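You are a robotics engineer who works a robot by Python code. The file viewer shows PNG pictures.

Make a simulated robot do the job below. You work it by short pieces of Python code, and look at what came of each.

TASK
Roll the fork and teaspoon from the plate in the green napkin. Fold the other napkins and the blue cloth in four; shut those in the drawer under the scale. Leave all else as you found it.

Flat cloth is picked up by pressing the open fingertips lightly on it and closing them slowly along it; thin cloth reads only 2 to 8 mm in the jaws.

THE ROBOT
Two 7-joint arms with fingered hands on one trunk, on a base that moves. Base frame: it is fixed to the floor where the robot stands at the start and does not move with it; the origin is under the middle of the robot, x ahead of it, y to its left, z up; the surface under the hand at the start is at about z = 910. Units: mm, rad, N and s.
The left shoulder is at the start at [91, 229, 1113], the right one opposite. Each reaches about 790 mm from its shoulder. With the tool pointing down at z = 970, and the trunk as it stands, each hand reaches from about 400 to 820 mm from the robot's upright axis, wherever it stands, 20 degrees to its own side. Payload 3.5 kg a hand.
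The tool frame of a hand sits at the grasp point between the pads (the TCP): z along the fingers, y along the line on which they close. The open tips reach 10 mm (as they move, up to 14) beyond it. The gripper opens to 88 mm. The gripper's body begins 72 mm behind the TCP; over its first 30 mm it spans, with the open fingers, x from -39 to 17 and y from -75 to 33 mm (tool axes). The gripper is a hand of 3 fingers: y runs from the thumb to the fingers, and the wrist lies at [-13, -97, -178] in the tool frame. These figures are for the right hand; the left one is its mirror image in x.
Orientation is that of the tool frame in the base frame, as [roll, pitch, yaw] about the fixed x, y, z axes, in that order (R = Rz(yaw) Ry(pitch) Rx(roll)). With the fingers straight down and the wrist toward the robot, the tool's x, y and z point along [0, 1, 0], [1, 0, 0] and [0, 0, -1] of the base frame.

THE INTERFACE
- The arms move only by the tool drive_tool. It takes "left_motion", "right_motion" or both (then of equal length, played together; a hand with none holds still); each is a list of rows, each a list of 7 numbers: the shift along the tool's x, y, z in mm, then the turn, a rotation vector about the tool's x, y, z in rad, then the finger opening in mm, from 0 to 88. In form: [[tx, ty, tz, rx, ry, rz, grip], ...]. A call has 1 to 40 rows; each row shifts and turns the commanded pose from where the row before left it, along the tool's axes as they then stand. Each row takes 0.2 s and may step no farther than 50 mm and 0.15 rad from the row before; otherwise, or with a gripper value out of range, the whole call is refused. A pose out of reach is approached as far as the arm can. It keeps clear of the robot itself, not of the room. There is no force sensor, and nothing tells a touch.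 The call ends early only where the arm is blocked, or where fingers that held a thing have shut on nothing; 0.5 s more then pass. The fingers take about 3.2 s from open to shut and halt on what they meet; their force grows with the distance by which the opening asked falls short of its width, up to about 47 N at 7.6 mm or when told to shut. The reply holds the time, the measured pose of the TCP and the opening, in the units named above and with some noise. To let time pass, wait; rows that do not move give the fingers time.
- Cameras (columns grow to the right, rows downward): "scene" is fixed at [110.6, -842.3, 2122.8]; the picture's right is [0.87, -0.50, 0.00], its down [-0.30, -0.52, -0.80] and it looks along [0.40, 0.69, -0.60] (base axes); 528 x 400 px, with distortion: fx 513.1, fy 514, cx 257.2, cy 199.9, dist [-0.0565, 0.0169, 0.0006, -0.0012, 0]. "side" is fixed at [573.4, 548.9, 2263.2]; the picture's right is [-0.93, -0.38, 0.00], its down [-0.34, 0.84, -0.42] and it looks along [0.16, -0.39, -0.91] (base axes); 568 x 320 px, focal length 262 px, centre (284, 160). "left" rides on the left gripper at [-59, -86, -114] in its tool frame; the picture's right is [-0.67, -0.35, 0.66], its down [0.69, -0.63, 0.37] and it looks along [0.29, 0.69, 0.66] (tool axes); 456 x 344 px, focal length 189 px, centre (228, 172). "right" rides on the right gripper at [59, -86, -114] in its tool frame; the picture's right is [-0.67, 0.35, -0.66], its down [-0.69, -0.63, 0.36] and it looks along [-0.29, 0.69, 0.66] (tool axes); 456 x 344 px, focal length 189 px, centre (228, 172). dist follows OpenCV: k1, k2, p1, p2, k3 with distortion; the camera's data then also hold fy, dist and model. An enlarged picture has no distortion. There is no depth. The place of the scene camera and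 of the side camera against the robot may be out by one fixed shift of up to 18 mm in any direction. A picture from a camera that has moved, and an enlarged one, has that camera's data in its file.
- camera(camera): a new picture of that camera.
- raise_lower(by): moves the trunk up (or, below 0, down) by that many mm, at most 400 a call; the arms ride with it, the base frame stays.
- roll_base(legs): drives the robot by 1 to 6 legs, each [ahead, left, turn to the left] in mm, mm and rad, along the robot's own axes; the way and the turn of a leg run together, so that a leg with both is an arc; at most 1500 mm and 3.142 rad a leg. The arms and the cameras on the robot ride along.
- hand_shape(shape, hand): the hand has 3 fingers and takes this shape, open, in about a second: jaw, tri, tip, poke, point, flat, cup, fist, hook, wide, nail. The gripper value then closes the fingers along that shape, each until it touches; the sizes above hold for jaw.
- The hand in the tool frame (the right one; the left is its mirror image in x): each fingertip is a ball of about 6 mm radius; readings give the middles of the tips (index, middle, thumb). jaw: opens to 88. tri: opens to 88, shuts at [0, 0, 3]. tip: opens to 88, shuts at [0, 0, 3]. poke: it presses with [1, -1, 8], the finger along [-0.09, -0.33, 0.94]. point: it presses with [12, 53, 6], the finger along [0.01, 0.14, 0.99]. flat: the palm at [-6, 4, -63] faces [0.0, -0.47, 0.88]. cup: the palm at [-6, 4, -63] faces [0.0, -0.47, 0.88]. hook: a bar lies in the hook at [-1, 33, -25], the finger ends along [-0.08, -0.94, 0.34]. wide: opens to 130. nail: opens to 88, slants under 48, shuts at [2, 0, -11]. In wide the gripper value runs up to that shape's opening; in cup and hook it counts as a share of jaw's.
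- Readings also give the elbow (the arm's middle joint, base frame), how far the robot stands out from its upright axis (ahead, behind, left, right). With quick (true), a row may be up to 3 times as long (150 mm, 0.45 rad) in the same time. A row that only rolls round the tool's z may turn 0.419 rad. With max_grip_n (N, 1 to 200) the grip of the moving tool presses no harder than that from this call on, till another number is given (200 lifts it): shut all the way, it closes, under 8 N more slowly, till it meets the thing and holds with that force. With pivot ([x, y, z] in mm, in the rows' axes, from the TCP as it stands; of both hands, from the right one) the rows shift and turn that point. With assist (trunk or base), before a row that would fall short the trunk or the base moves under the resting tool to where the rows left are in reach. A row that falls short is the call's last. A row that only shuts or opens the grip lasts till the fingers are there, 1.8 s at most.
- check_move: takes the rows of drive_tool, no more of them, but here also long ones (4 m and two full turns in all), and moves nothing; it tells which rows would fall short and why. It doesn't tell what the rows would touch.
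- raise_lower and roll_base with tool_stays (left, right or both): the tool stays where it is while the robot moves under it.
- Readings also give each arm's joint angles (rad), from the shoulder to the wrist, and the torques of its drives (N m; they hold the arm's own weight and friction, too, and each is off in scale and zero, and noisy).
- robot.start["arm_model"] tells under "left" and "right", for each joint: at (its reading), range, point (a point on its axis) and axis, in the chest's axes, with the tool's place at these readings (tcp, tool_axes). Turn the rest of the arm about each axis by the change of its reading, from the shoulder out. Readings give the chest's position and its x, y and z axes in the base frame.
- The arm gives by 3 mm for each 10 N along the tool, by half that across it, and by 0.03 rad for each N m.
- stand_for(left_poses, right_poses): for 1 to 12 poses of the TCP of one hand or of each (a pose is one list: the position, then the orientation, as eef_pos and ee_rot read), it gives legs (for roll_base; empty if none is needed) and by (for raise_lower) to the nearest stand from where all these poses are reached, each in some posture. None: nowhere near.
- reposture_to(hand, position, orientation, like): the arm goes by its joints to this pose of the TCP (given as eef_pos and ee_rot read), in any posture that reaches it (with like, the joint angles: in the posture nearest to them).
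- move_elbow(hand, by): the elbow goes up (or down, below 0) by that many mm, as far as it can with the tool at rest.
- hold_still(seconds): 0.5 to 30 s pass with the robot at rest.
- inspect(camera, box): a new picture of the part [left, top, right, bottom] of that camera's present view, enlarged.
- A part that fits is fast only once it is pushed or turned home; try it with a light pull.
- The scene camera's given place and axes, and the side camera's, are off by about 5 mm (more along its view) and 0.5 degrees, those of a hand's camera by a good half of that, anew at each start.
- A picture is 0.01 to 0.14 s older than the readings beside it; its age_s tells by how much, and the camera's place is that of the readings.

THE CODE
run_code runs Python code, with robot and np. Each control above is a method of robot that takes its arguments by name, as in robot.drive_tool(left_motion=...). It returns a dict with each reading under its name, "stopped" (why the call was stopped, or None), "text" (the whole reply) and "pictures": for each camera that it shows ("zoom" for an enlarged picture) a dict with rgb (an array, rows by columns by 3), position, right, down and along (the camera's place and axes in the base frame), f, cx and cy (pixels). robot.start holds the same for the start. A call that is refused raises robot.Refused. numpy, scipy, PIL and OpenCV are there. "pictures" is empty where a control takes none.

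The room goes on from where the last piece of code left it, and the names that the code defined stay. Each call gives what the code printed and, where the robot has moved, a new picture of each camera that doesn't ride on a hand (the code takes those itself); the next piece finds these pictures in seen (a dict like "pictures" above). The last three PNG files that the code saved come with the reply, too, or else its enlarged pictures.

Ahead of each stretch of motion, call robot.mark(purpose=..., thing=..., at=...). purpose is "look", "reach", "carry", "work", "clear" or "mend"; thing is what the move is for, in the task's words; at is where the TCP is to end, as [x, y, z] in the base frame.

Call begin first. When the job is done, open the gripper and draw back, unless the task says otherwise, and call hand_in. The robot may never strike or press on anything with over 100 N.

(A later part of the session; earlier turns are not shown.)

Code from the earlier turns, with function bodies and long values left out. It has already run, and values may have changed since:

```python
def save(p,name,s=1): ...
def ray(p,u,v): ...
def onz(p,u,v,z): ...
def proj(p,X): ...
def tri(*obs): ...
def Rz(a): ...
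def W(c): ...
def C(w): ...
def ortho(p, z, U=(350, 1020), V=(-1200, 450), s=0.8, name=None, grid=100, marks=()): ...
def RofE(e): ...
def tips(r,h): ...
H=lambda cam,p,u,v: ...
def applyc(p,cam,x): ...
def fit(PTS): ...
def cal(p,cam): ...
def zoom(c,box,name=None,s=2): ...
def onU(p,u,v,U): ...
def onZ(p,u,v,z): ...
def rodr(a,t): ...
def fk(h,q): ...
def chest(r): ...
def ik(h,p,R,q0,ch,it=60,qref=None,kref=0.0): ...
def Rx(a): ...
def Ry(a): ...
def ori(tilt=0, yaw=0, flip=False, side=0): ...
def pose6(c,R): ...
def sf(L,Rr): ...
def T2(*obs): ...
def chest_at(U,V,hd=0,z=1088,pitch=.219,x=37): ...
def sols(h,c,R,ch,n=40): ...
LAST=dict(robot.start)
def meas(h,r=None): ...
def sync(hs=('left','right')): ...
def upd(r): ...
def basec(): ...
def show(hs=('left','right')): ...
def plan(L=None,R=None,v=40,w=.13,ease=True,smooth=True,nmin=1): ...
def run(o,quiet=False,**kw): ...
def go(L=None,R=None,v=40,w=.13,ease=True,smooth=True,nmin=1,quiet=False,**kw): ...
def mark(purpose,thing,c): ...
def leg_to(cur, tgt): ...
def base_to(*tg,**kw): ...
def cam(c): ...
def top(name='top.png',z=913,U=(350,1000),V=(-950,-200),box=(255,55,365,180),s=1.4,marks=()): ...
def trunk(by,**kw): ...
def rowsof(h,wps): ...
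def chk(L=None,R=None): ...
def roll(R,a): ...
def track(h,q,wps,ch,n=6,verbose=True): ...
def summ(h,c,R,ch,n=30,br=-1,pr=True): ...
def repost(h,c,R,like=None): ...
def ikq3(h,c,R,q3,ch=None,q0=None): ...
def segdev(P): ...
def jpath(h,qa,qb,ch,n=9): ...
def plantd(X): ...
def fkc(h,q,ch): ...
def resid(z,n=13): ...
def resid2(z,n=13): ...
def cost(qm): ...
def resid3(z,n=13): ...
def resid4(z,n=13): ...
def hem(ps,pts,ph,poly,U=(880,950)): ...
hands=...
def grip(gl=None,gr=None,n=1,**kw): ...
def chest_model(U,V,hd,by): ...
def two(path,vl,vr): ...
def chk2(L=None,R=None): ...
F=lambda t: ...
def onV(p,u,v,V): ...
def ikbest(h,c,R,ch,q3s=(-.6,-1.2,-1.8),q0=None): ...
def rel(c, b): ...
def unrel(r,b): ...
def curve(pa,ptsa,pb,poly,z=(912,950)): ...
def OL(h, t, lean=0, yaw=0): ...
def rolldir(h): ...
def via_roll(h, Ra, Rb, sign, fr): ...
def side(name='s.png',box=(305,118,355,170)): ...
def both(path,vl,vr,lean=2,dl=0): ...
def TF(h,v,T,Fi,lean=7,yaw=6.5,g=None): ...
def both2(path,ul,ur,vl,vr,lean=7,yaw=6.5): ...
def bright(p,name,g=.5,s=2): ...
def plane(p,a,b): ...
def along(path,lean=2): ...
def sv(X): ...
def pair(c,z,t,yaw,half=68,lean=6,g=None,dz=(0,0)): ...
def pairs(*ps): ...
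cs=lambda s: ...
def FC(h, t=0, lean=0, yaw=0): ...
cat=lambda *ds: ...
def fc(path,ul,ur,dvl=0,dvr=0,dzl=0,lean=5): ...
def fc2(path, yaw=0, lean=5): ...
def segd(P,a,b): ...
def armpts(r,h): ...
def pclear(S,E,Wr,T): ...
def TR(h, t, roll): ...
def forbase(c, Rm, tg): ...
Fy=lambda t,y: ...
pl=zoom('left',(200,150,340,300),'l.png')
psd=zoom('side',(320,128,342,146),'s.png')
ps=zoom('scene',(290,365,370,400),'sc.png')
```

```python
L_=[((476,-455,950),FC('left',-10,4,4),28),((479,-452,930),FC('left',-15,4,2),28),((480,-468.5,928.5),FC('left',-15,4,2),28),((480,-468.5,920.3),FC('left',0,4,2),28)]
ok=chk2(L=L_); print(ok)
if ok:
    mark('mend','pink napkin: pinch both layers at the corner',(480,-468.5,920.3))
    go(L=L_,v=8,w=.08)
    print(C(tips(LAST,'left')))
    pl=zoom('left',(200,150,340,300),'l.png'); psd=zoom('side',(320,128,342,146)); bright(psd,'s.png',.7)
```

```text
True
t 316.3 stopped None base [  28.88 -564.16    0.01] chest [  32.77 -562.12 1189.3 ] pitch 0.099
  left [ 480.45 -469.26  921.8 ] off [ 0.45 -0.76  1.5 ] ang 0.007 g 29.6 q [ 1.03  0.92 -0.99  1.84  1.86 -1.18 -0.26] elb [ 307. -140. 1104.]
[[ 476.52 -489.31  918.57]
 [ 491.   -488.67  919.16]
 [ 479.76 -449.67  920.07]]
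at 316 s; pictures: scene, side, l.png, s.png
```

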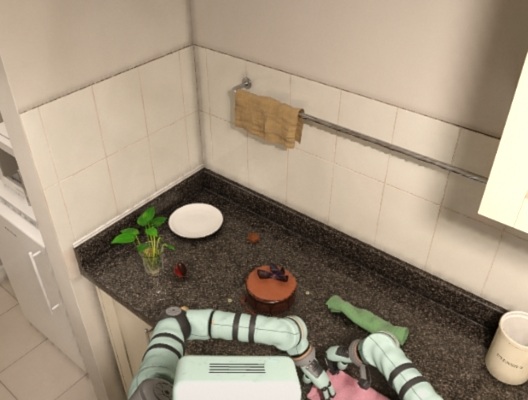

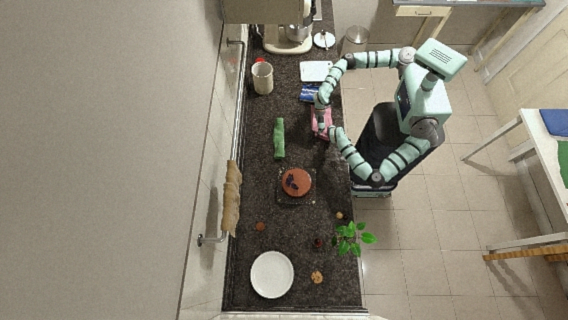

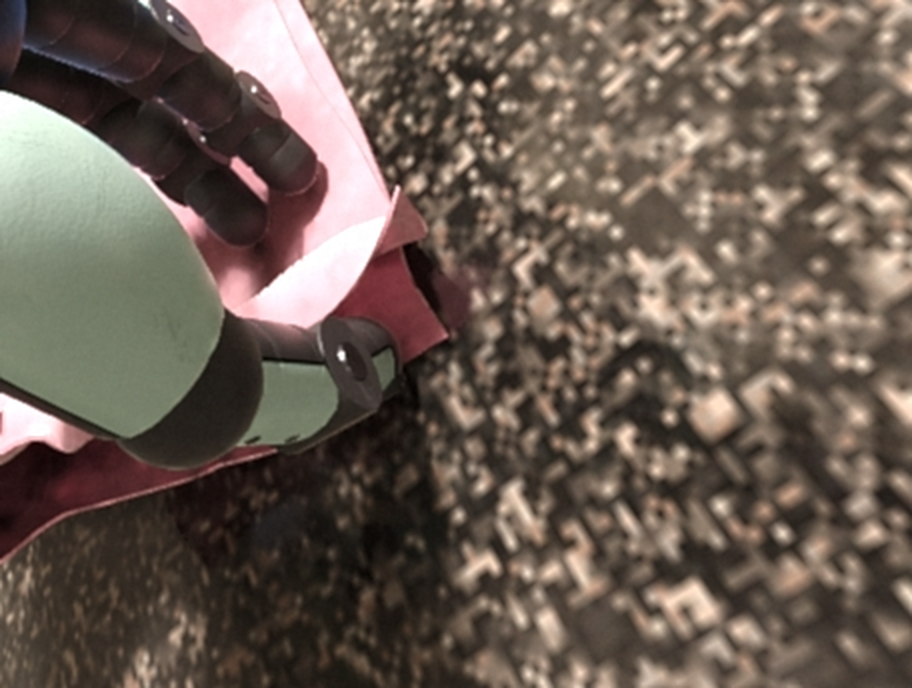

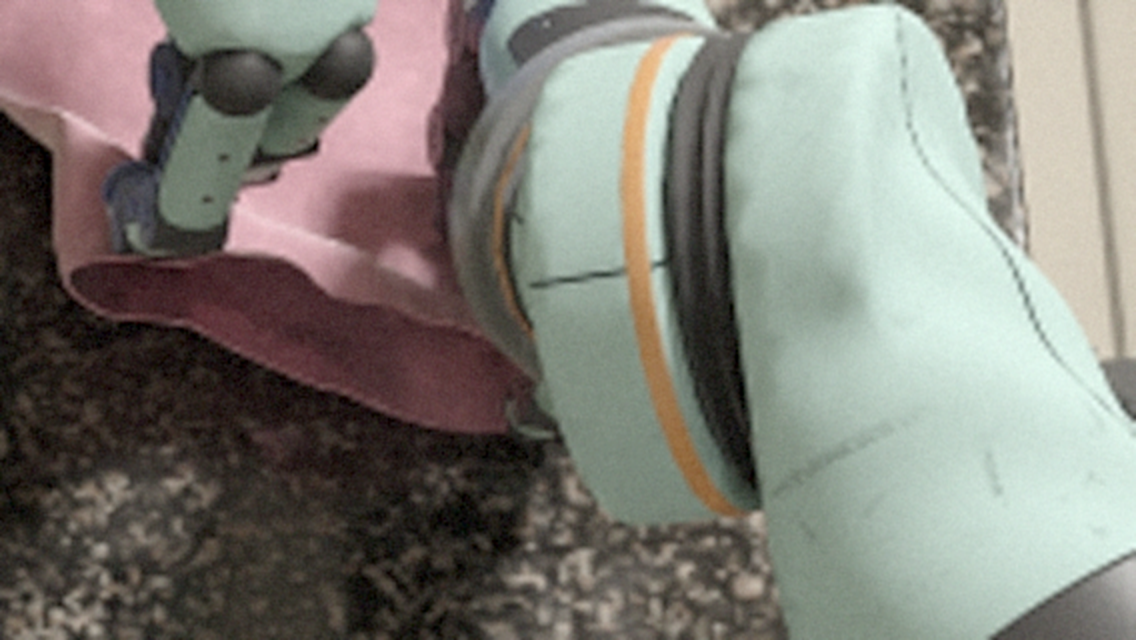

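```python
go(L=[((480,-468.5,919.3),FC('left',-3.5,3,2),28)],v=3)
print(C(tips(LAST,'left')))
grip(0,None,n=2,max_grip_n=10)
print(C(tips(LAST,'left')))
pl=zoom('left',(200,150,340,300),'l0.png')
go(L=[((479,-472,938),FC('left',0,4,4)),((476,-484,956),FC('left',3,5,6))],R=[((546,-478.5,956),FC('right',3,5,6)),((548,-480,958),FC('right',3,5,6))],v=10)
pl=zoom('left',(200,150,340,300),'l.png'); psd=zoom('side',(315,122,345,146)); bright(psd,'s.png',.7)
```

```text
t 317.0 stopped None base [  28.88 -564.16    0.01] chest [  32.04 -561.52 1189.3 ] pitch 0.099
  left [ 480.   -468.76  922.  ] off [-0.   -0.26  2.7 ] ang 0.009 g 27.8 q [ 0.99  0.93 -0.96  1.83  1.91 -1.15 -0.33] elb [ 301. -136. 1098.]
[[ 475.94 -488.02  918.93]
 [ 490.52 -488.3   920.27]
 [ 479.25 -449.3   919.17]]
t 319.2 stopped None base [  28.88 -564.16    0.01] chest [  32.54 -561.61 1189.3 ] pitch 0.099
  left [ 480.54 -468.76  922.2 ] off [ 0.54 -0.26  2.9 ] ang 0.009 g 0.0 q [ 0.99  0.93 -0.96  1.83  1.91 -1.15 -0.33] elb [ 301. -136. 1098.]
[[ 472.03 -468.98  918.61]
 [ 490.24 -469.05  919.17]
 [ 480.39 -460.82  918.97]]
t 321.1 stopped None base [  28.88 -564.16    0.01] chest [  33.38 -561.93 1189.2 ] pitch 0.100
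  left [ 476.   -484.69  955.8 ] off [ 0.   -0.69 -0.2 ] ang 0.005 g 0.0 q [ 1.14  0.93 -1.02  1.92  1.81 -1.22 -0.02] elb [ 322. -147. 1130.]
  right [ 548.6  -479.03  957.5 ] off [ 0.6   0.97 -0.5 ] ang 0.006 g 0.0 q [ 1.48  0.45 -1.27  1.23  2.14 -1.05 -0.52] elb [ 390. -820. 1159.]
at 321 s; pictures: scene, side, l0.png, l.png, s.png
```

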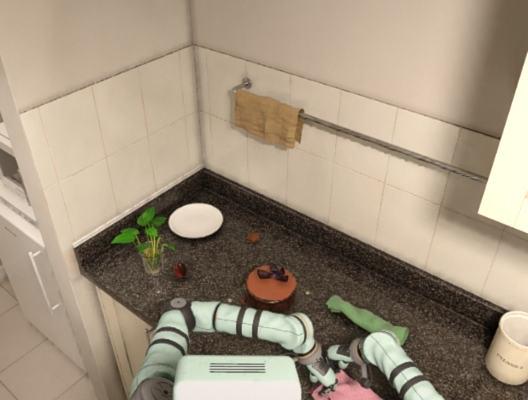

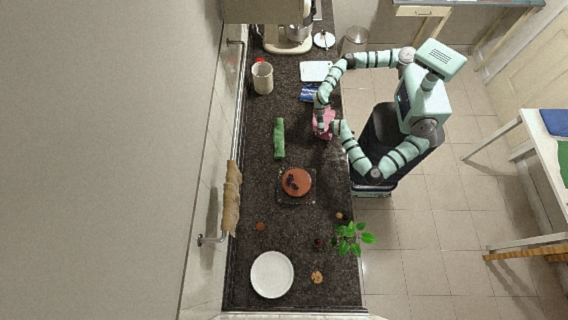

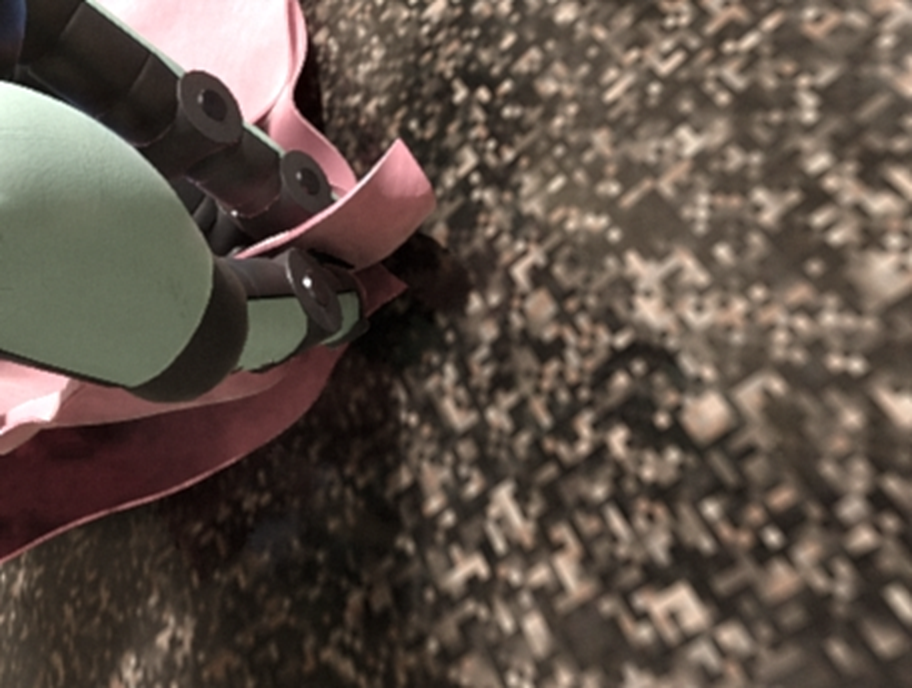

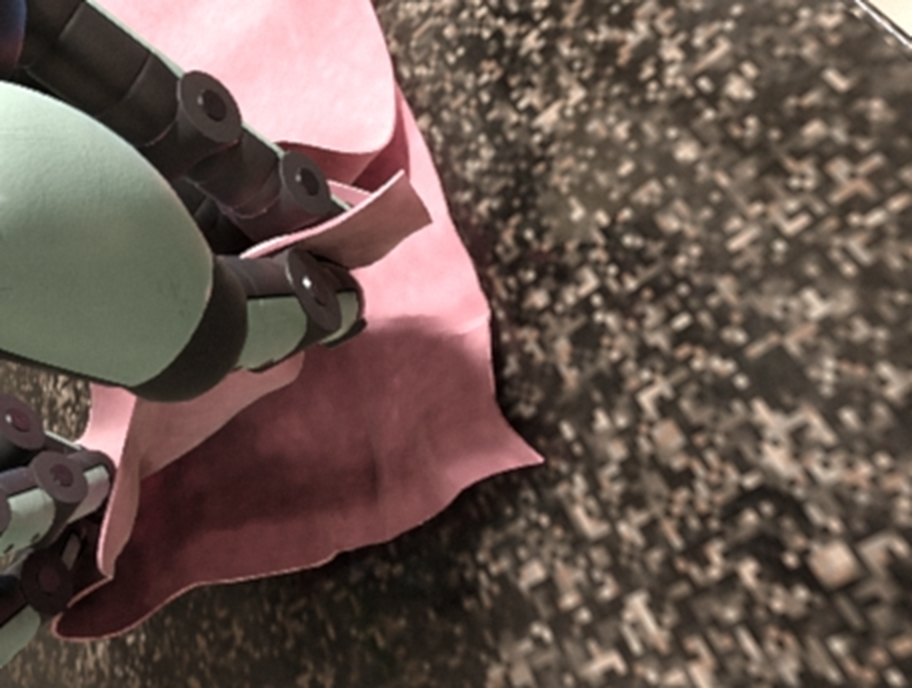

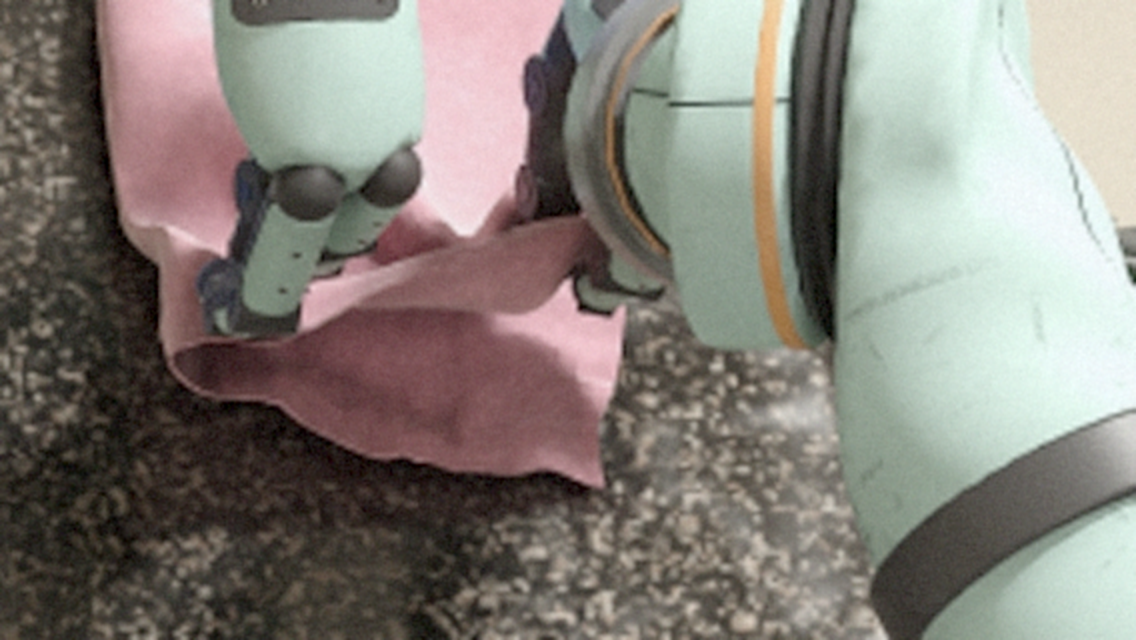

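```python
mark('work','pink napkin: fold in four',(568,-661,931))
dd=fc2([(476,-520,552,-512,992,8),(481,-585,558,-577,1005,20)],yaw=6)
if chk2(**dd):
    go(**dd,v=22)
    pl=cam('left'); pr=cam('right'); save(np.hstack([pl['rgb'],pr['rgb']]),'lr.png',2)
    psd=zoom('side',(305,98,350,145),'s.png'); ps=zoom('scene',(290,355,390,400),'sc.png')
```

```text
t 323.5 stopped None base [  28.88 -564.16    0.01] chest [  33.6 -563.3 1189.1] pitch 0.100
  left [ 481.32 -585.13 1003.8 ] off [ 0.32 -0.13 -1.2 ] ang 0.006 g 0.0 q [ 1.57  0.56 -1.23  1.64  1.96 -1.54  0.33] elb [ 388. -279. 1200.]
  right [ 558.68 -577.98 1004.3 ] off [ 0.68 -0.98 -0.7 ] ang 0.005 g 0.0 q [ 1.25  0.76 -1.02  1.4   2.41 -1.1  -0.79] elb [ 358. -925. 1134.]
at 324 s; pictures: scene, side, lr.png, s.png, sc.png
```

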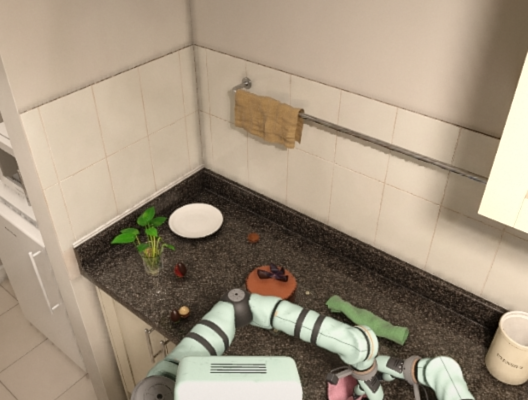

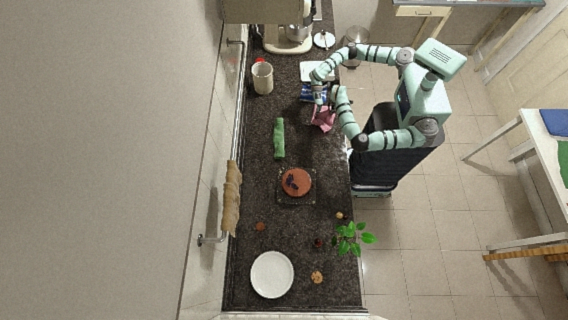

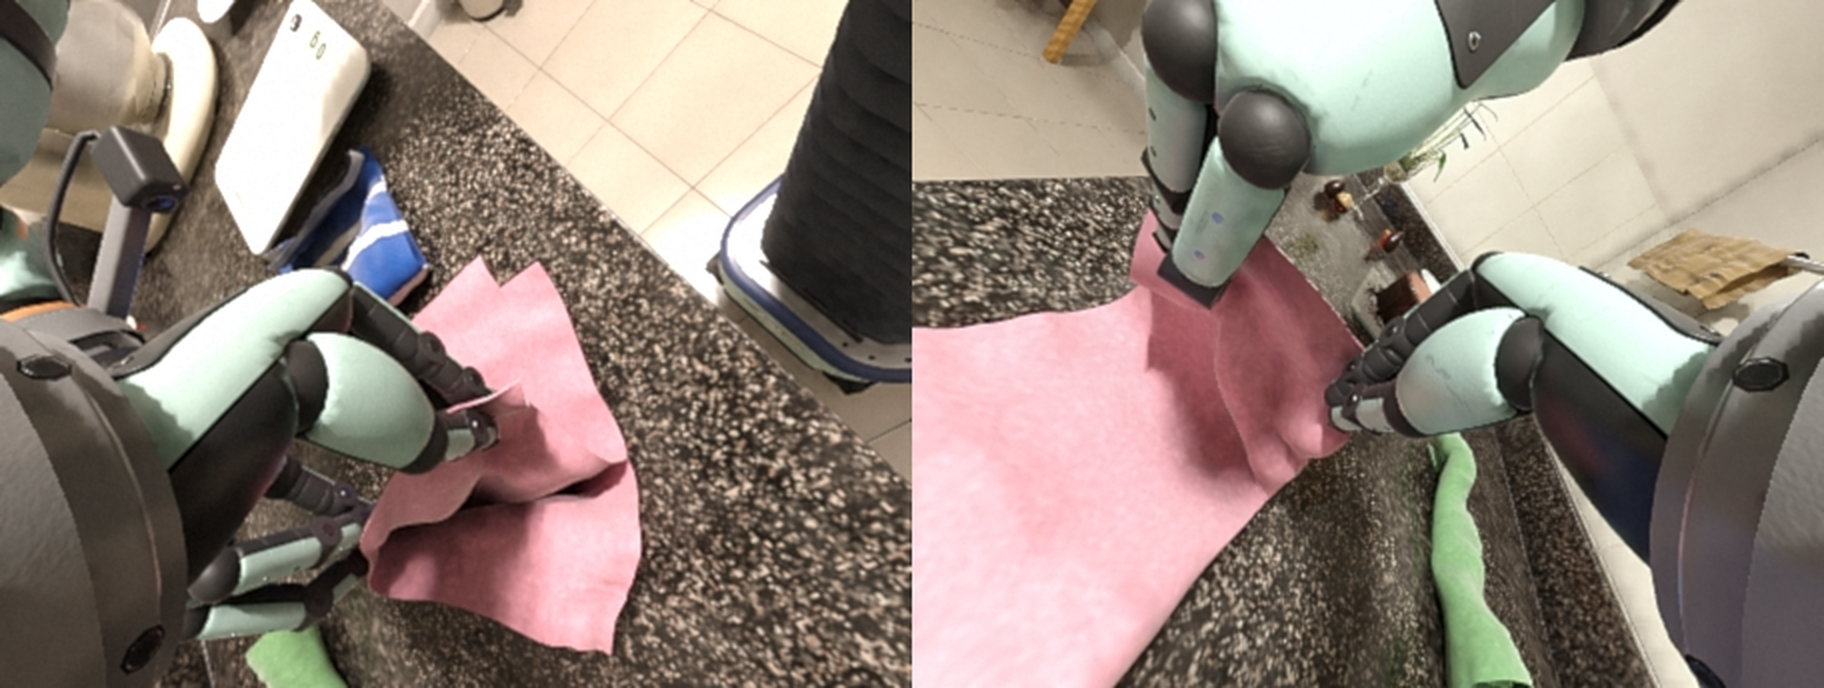

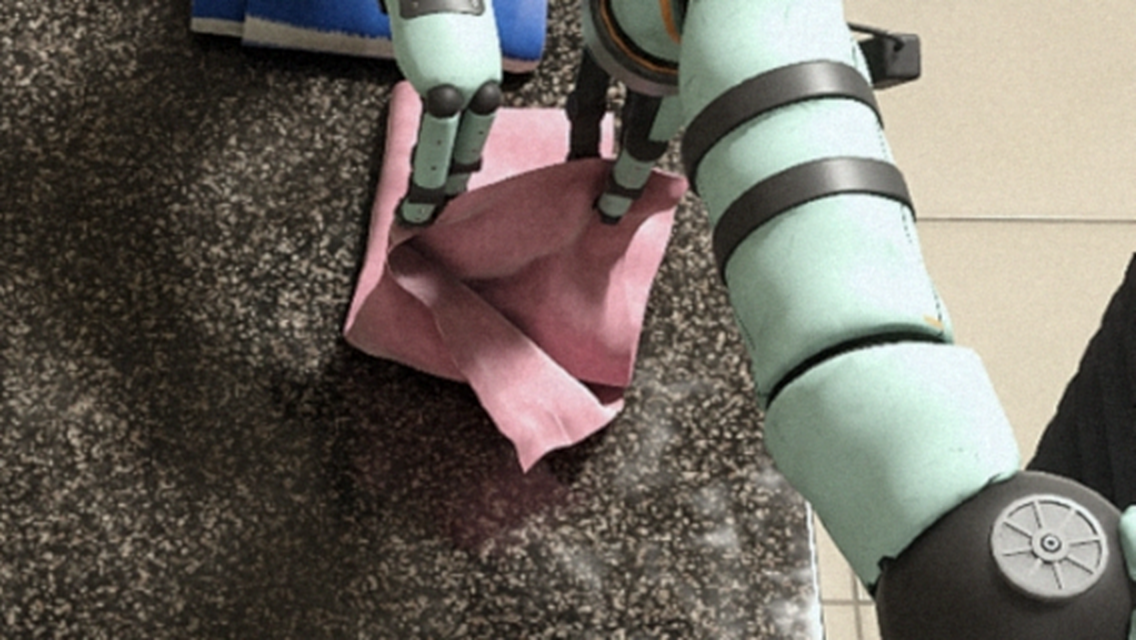

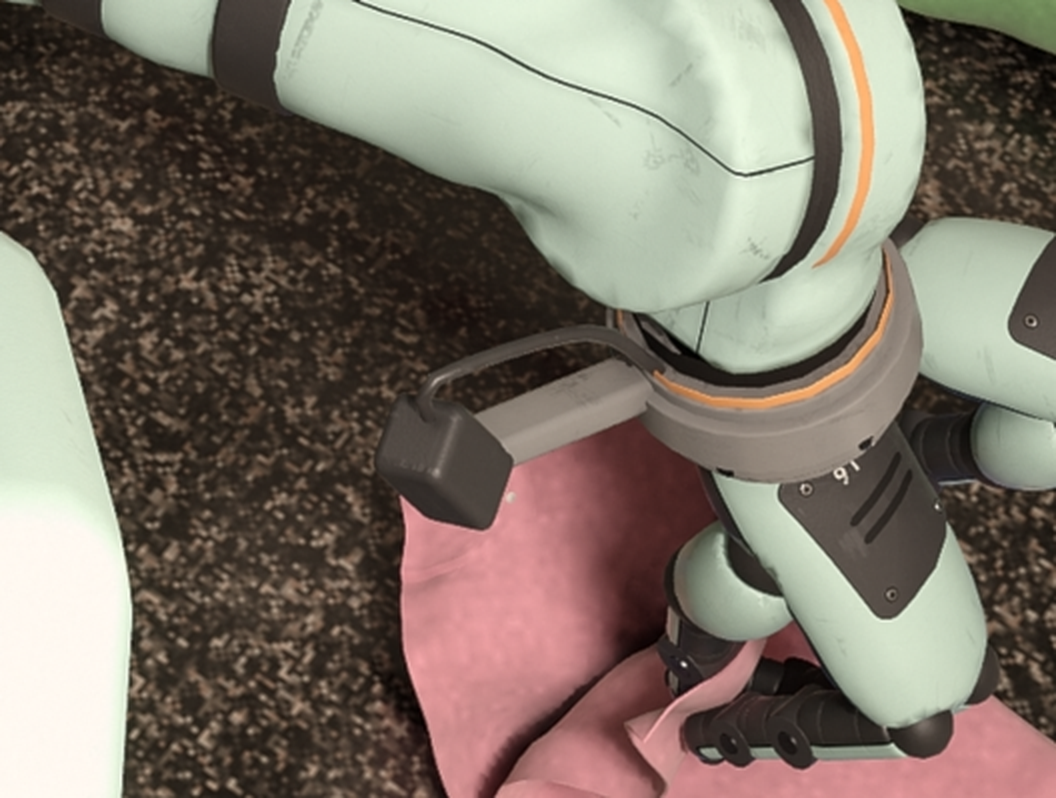

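```python
print('botR',onZ(pl,482/2,255/2,913),'topR',onZ(pl,540/2,262/2,915),'inner',onZ(pl,500/2,287/2,915))
print('loose',T2((pl,611/2,654/2),(psd,526,472)))
print('Mnear top',T2((pl,626/2,461/2),(psd,628,386)))
print('farR',onZ(psd,403/2,83/2,918),'Mfar',onZ(psd,346/2,334/2,920))
pt=top('top.png',U=(400,680),V=(-760,-400),s=2.8,z=914,box=(300,92,350,145))
```

```text
botR [ 459.71 -690.24  913.  ] topR [ 433.64 -654.61  915.  ] inner [ 463.06 -661.8   915.  ]
loose (array([ 515.57, -475.87,  949.92]), [0.6, 0.6])
Mnear top (array([ 464.46, -535.78,  923.45]), [0.6, 0.6])
farR [ 555.97 -700.27  918.  ] Mfar [ 586.17 -562.87  920.  ]
at 324 s; pictures: top.png
```

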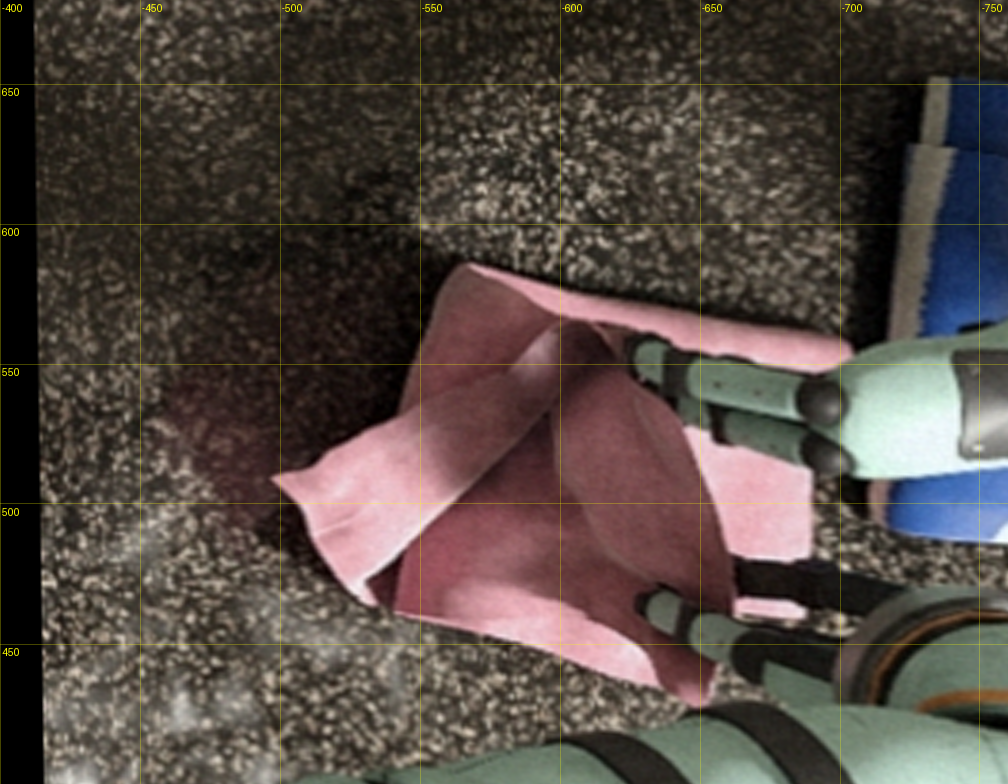

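```python
z1=zoom('left',(190,105,330,250),'l.png'); z2=zoom('right',(0,110,170,330),'r.png')
```

```text
at 324 s; pictures: l.png, r.png
```

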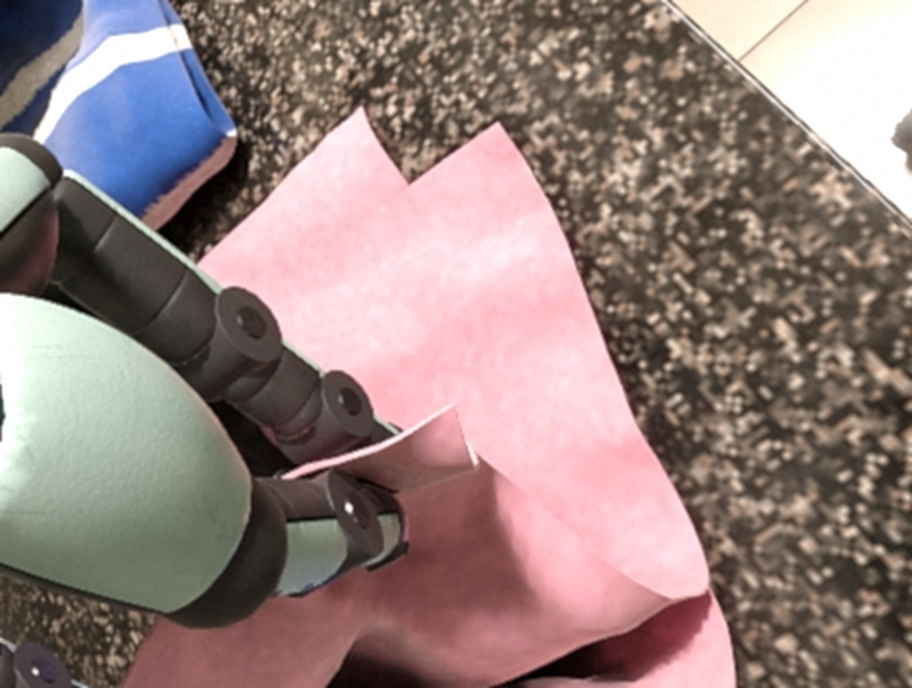

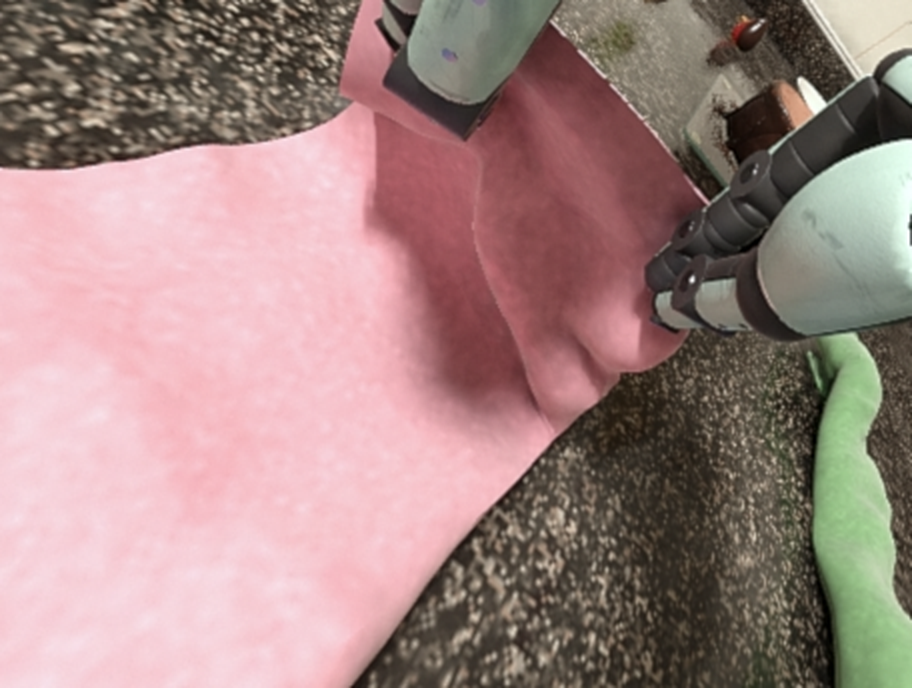

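```python
mark('mend','pink napkin: take it by two corners again',(452,-636,950))
a=fc2([(474,-535,552,-525,985,8),(468,-492,546,-482,955,0)],yaw=3)
b=dict(R=[((546,-482,957),FC('right',0,5,3),26)])
c=dict(R=[((548,-500,985),FC('right',0,5,0),26),((520,-600,985),FC('right',0,4,-8),26),((458,-640,962),FC('right',0,3,-15),26)])
ok=chk2(L=a['L']+[a['L'][-1]]*4,R=a['R']+b['R']+c['R']); print(ok)
if ok:
    go(**a,v=25); go(**b,v=2,nmin=5,ease=False,quiet=True)
    go(R=c['R'][:1],v=14,quiet=True)
    hands('h.png')
    go(R=c['R'][1:],v=28)
    pl=cam('left'); pr=cam('right'); save(np.hstack([pl['rgb'],pr['rgb']]),'lr.png',2)
    pt=top('top.png',U=(380,660),V=(-760,-400),s=2.8,z=914,box=(300,92,350,145))
```

```text
True
t 325.9 stopped None base [  28.88 -564.16    0.01] chest [  33.51 -561.87 1189.1 ] pitch 0.100
  left [ 467.93 -491.44  954.4 ] off [-0.07  0.56 -0.6 ] ang 0.006 g 0.0 q [ 1.11  0.92 -1.    1.94  1.83 -1.19 -0.1 ] elb [ 318. -145. 1123.]
  right [ 546.99 -480.98  953.9 ] off [ 0.99  1.02 -1.1 ] ang 0.004 g 0.0 q [ 1.5   0.46 -1.31  1.26  2.06 -1.04 -0.4 ] elb [ 391. -820. 1165.]
t 331.2 stopped None base [  28.88 -564.16    0.01] chest [  33.   -562.64 1189.8 ] pitch 0.099
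  right [ 458.06 -639.07  961.6 ] off [ 0.06  0.93 -0.4 ] ang 0.004 g 26.4 q [ 1.43  1.09 -1.42  2.06  1.68 -0.81  0.18] elb [ 324. -991. 1209.]
at 331 s; pictures: scene, side, h.png, lr.png, top.png
```

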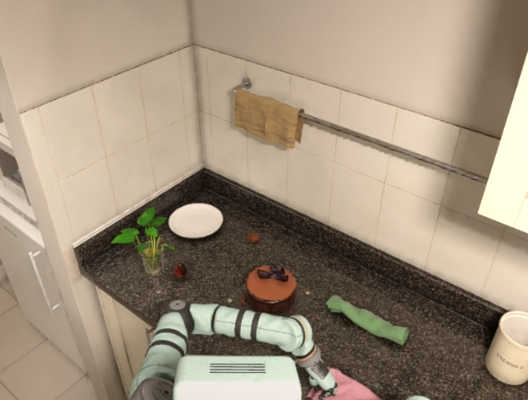

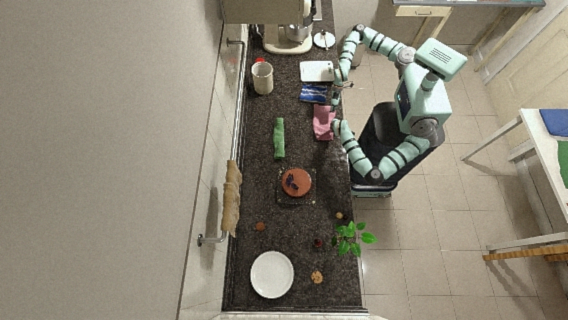

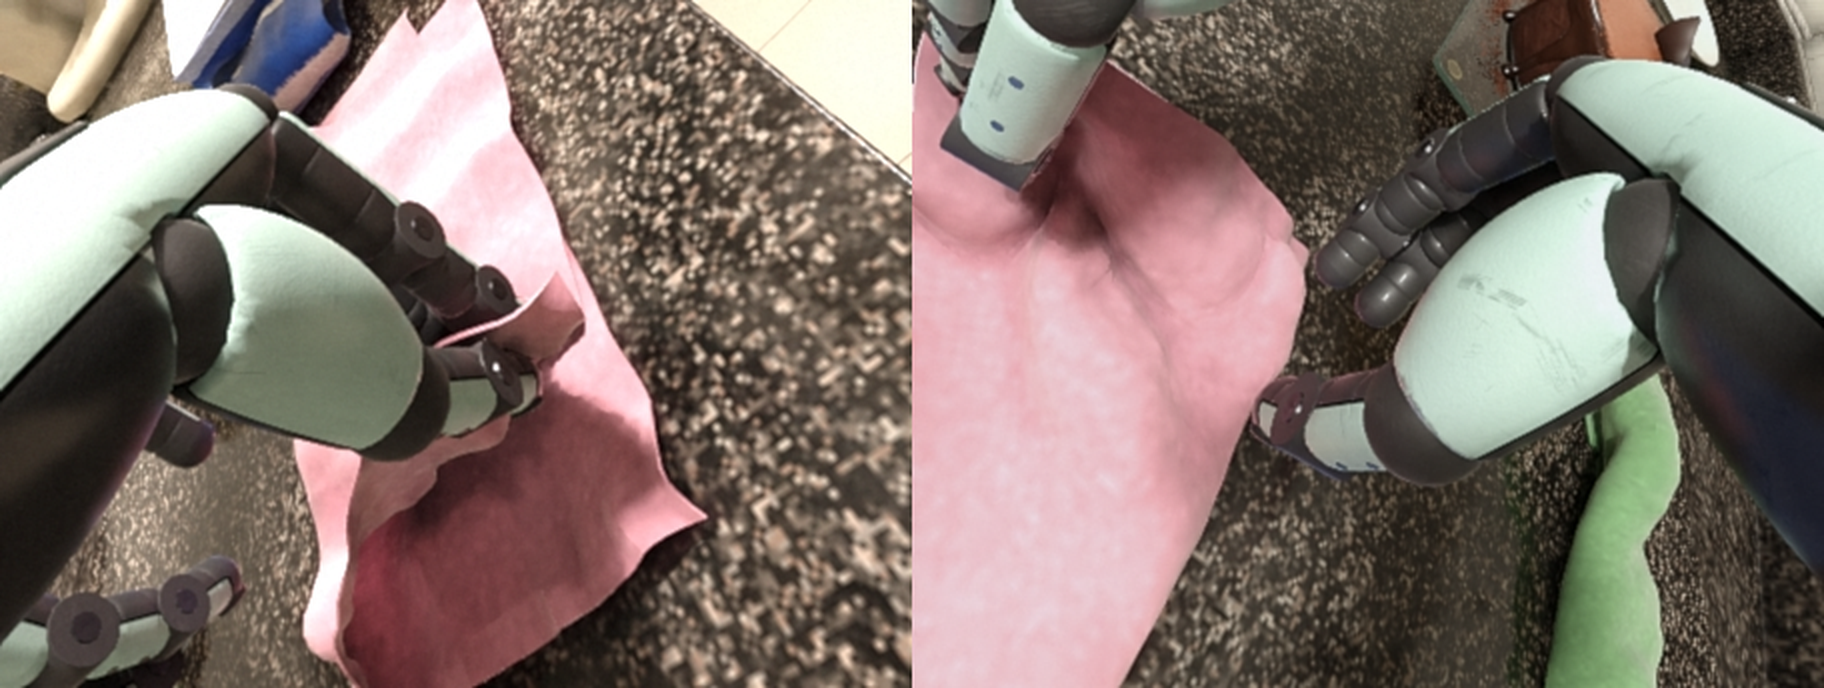

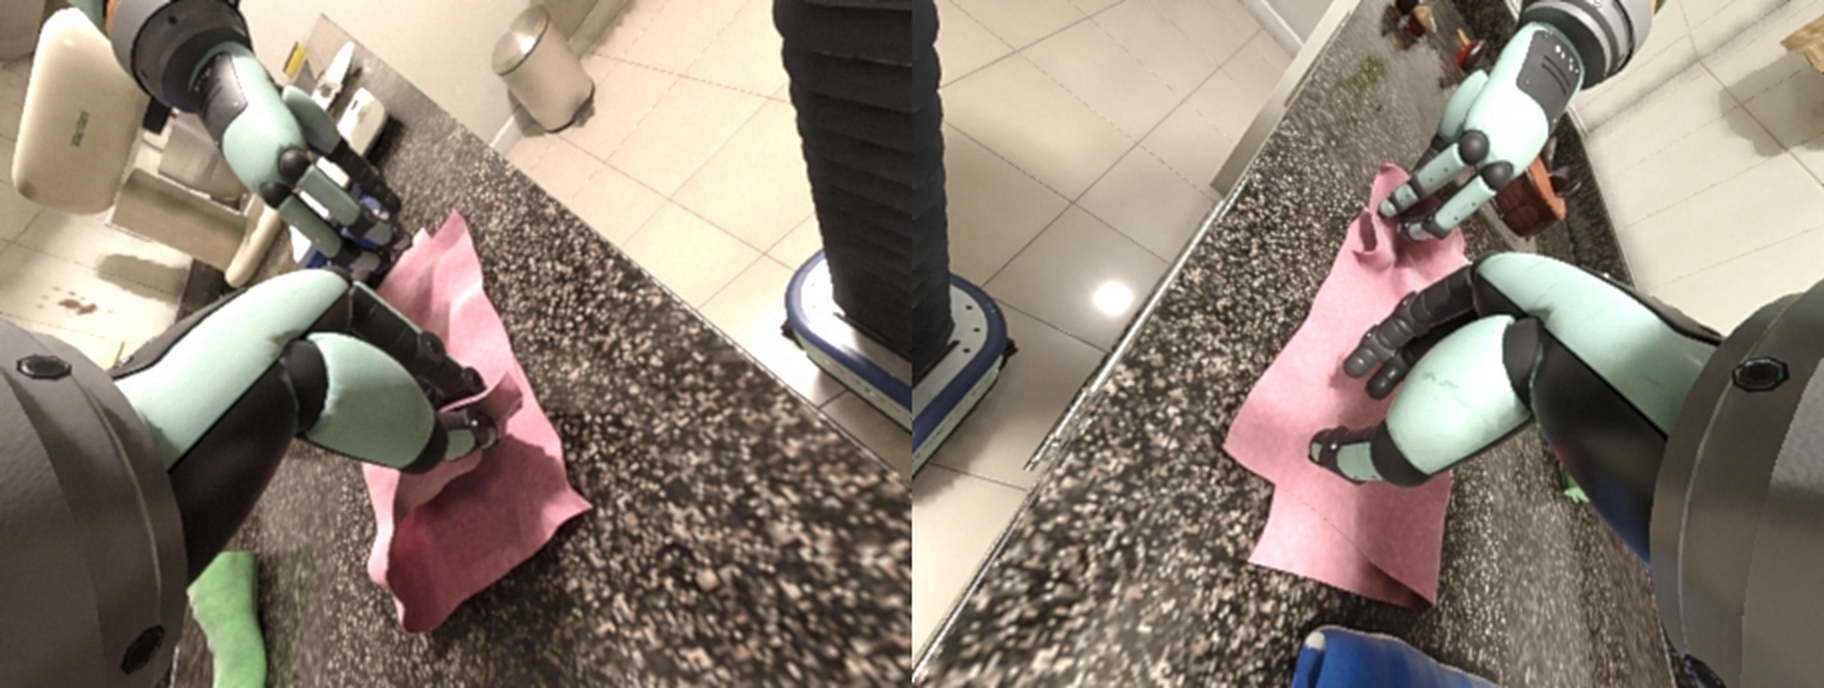

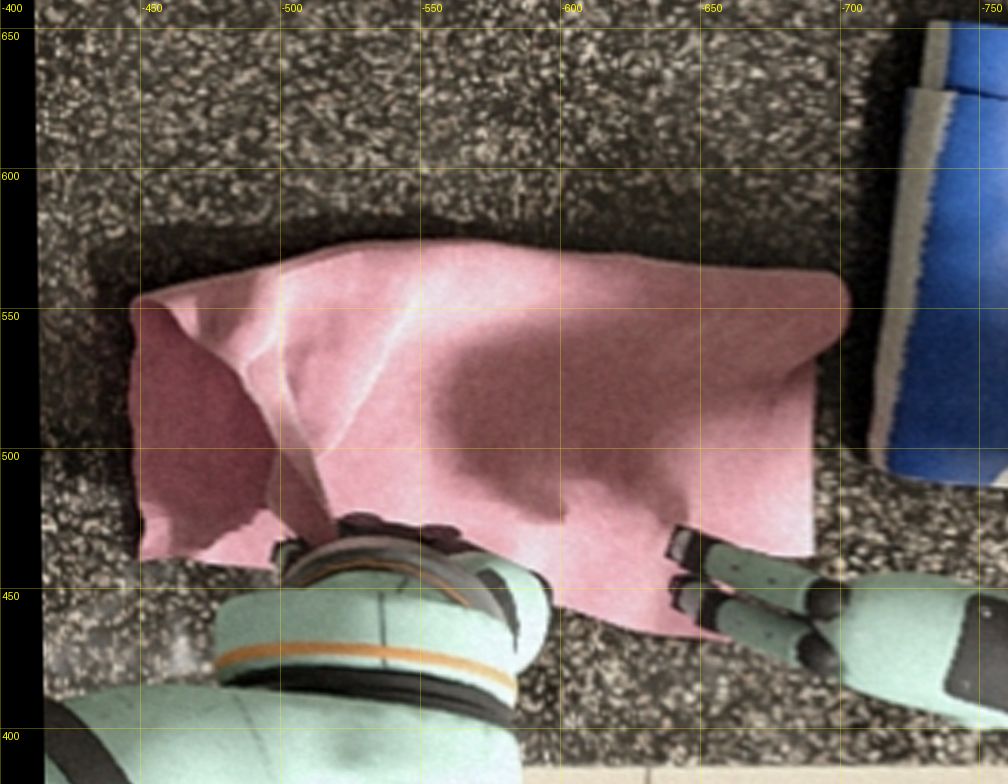

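```python
zr=zoom('right',(130,170,250,300),'r.png')
c0=onZ(pr,(1224-912)/2,447/2,914); c1=onZ(pr,(1275-912)/2,483/2,914); c2=onZ(pr,(1262-912)/2,375/2,914); print(c0,c1,c2)
print(T2((pr,(1224-912)/2,447/2),(pl,458/2,209/2)), T2((pr,(1250-912)/2,562/2),(pl,425/2,228/2)))
print(C(tips(LAST,'right')))
```

```text
[ 432.96 -658.31  914.  ] [ 460.6 -664.   914. ] [ 436.74 -620.73  914.  ]
(array([ 432.01, -659.29,  917.24]), [0.2, 0.2]) (array([ 464.33, -694.52,  909.7 ]), [1.4, 1.4])
[[ 458.38 -619.08  958.63]
 [ 471.92 -623.02  958.92]
 [ 453.15 -658.57  959.64]]
at 331 s; pictures: r.png
```

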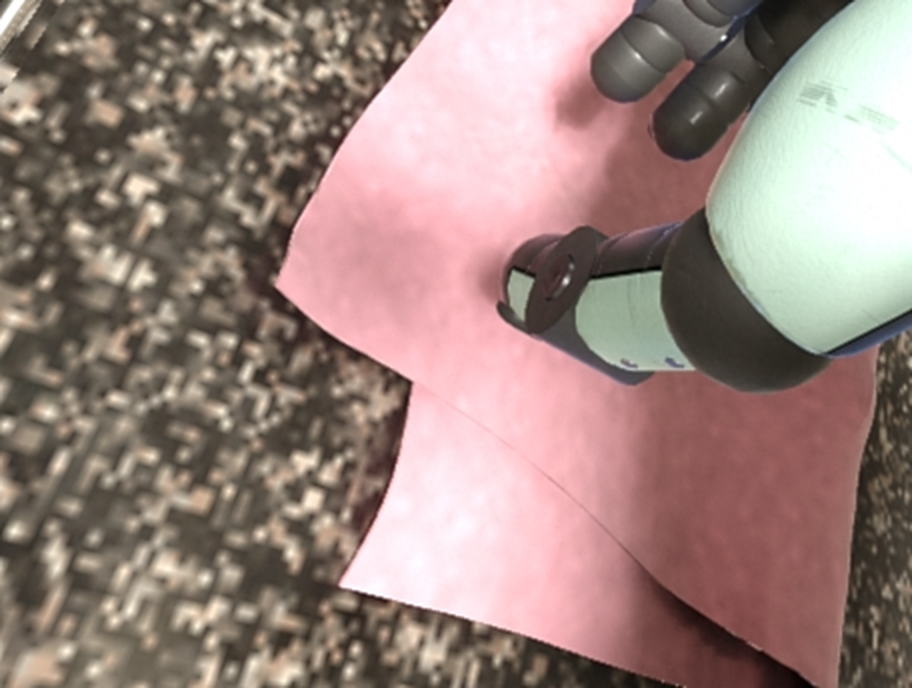

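```python
go(R=[((448,-637,935),FC('right',0,3,-10),24),((447,-636.5,917.8),FC('right',0,3,-10),24)],v=10)
print(C(tips(LAST,'right')))
grip(None,0,n=2,max_grip_n=10)
print(C(tips(LAST,'right')))
go(R=[((450,-640,935),FC('right',0,3,-8)),((460,-655,958),FC('right',5,3,0))],v=12)
hands('h.png'); psd=zoom('side',(305,98,350,145),'s.png')
```

```text
t 332.7 stopped None base [  28.88 -564.16    0.01] chest [  31.64 -562.55 1189.9 ] pitch 0.098
  right [ 447.17 -635.63  920.6 ] off [0.17 0.87 2.8 ] ang 0.007 g 25.2 q [ 1.33  1.04 -1.44  2.02  1.64 -0.76  0.04] elb [ 325. -988. 1180.]
[[ 444.93 -617.54  917.53]
 [ 459.66 -619.83  917.91]
 [ 443.52 -654.67  918.55]]
t 335.1 stopped None base [  28.88 -564.16    0.01] chest [  31.63 -562.86 1189.8 ] pitch 0.098
  right [ 447.22 -636.61  920.3 ] off [ 0.22 -0.11  2.5 ] ang 0.002 g 0.0 q [ 1.33  1.04 -1.44  2.02  1.63 -0.76  0.04] elb [ 326. -987. 1181.]
[[ 440.19 -635.37  917.11]
 [ 455.59 -639.1   917.36]
 [ 448.1  -638.19  917.76]]
t 337.0 stopped None base [  28.88 -564.16    0.01] chest [  32.61 -562.81 1190.  ] pitch 0.099
  right [ 460.69 -654.77  957.6 ] off [ 0.69  0.23 -0.4 ] ang 0.006 g 0.0 q [ 1.31  1.12 -1.33  1.95  2.09 -0.82 -0.48] elb [  311. -1005.  1189.]
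at 338 s; pictures: scene, side, h.png, s.png
```

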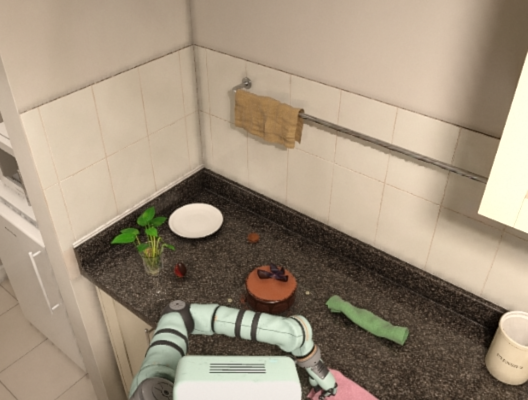

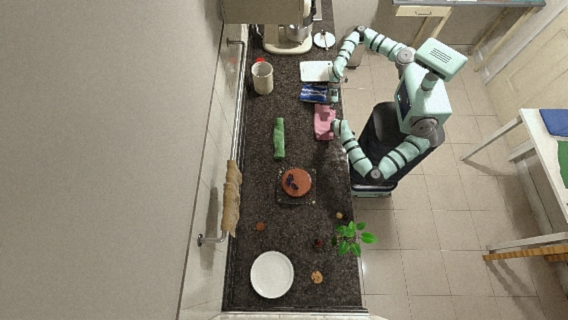

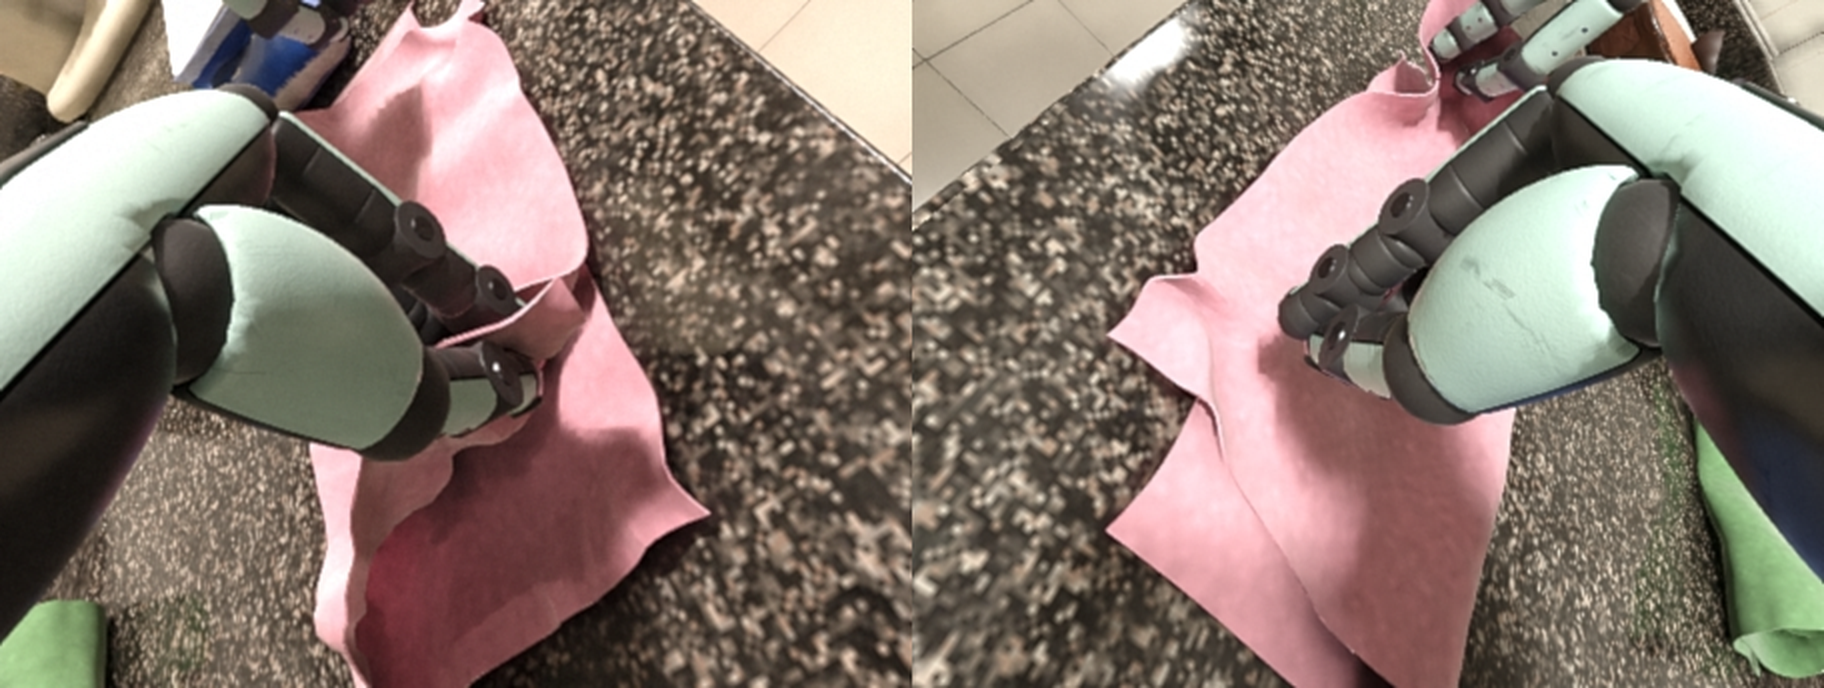

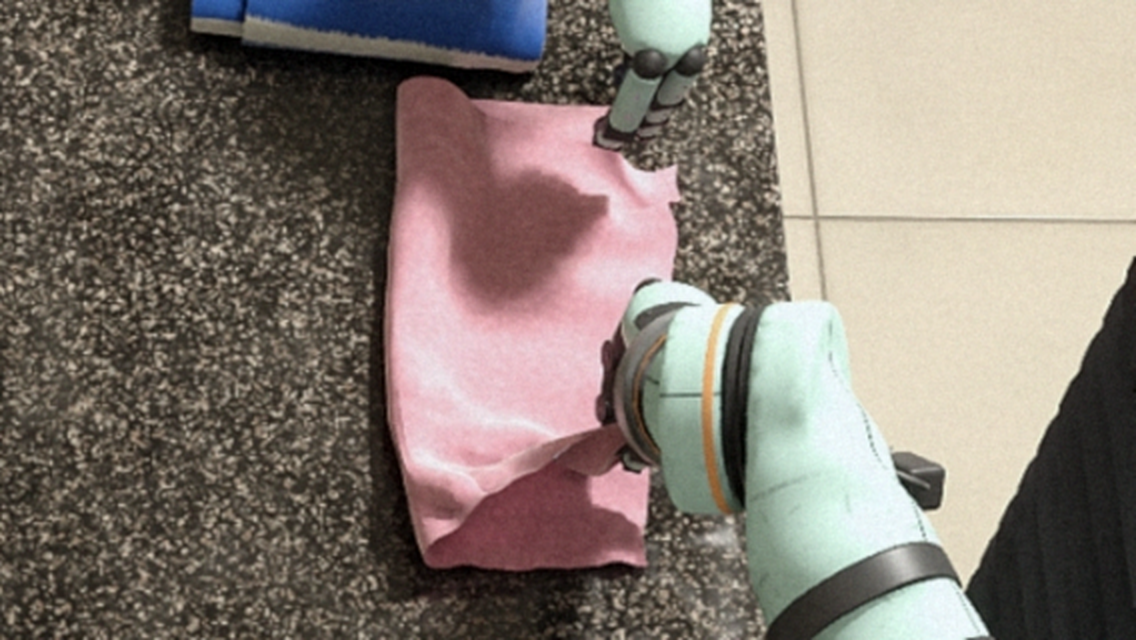

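```python
zr=zoom('right',(130,170,250,300),'r.png'); zl=zoom('left',(190,90,280,160),'l.png'); psd=zoom('side',(320,104,338,120),'s.png')
```

```text
at 338 s; pictures: r.png, l.png, s.png
```

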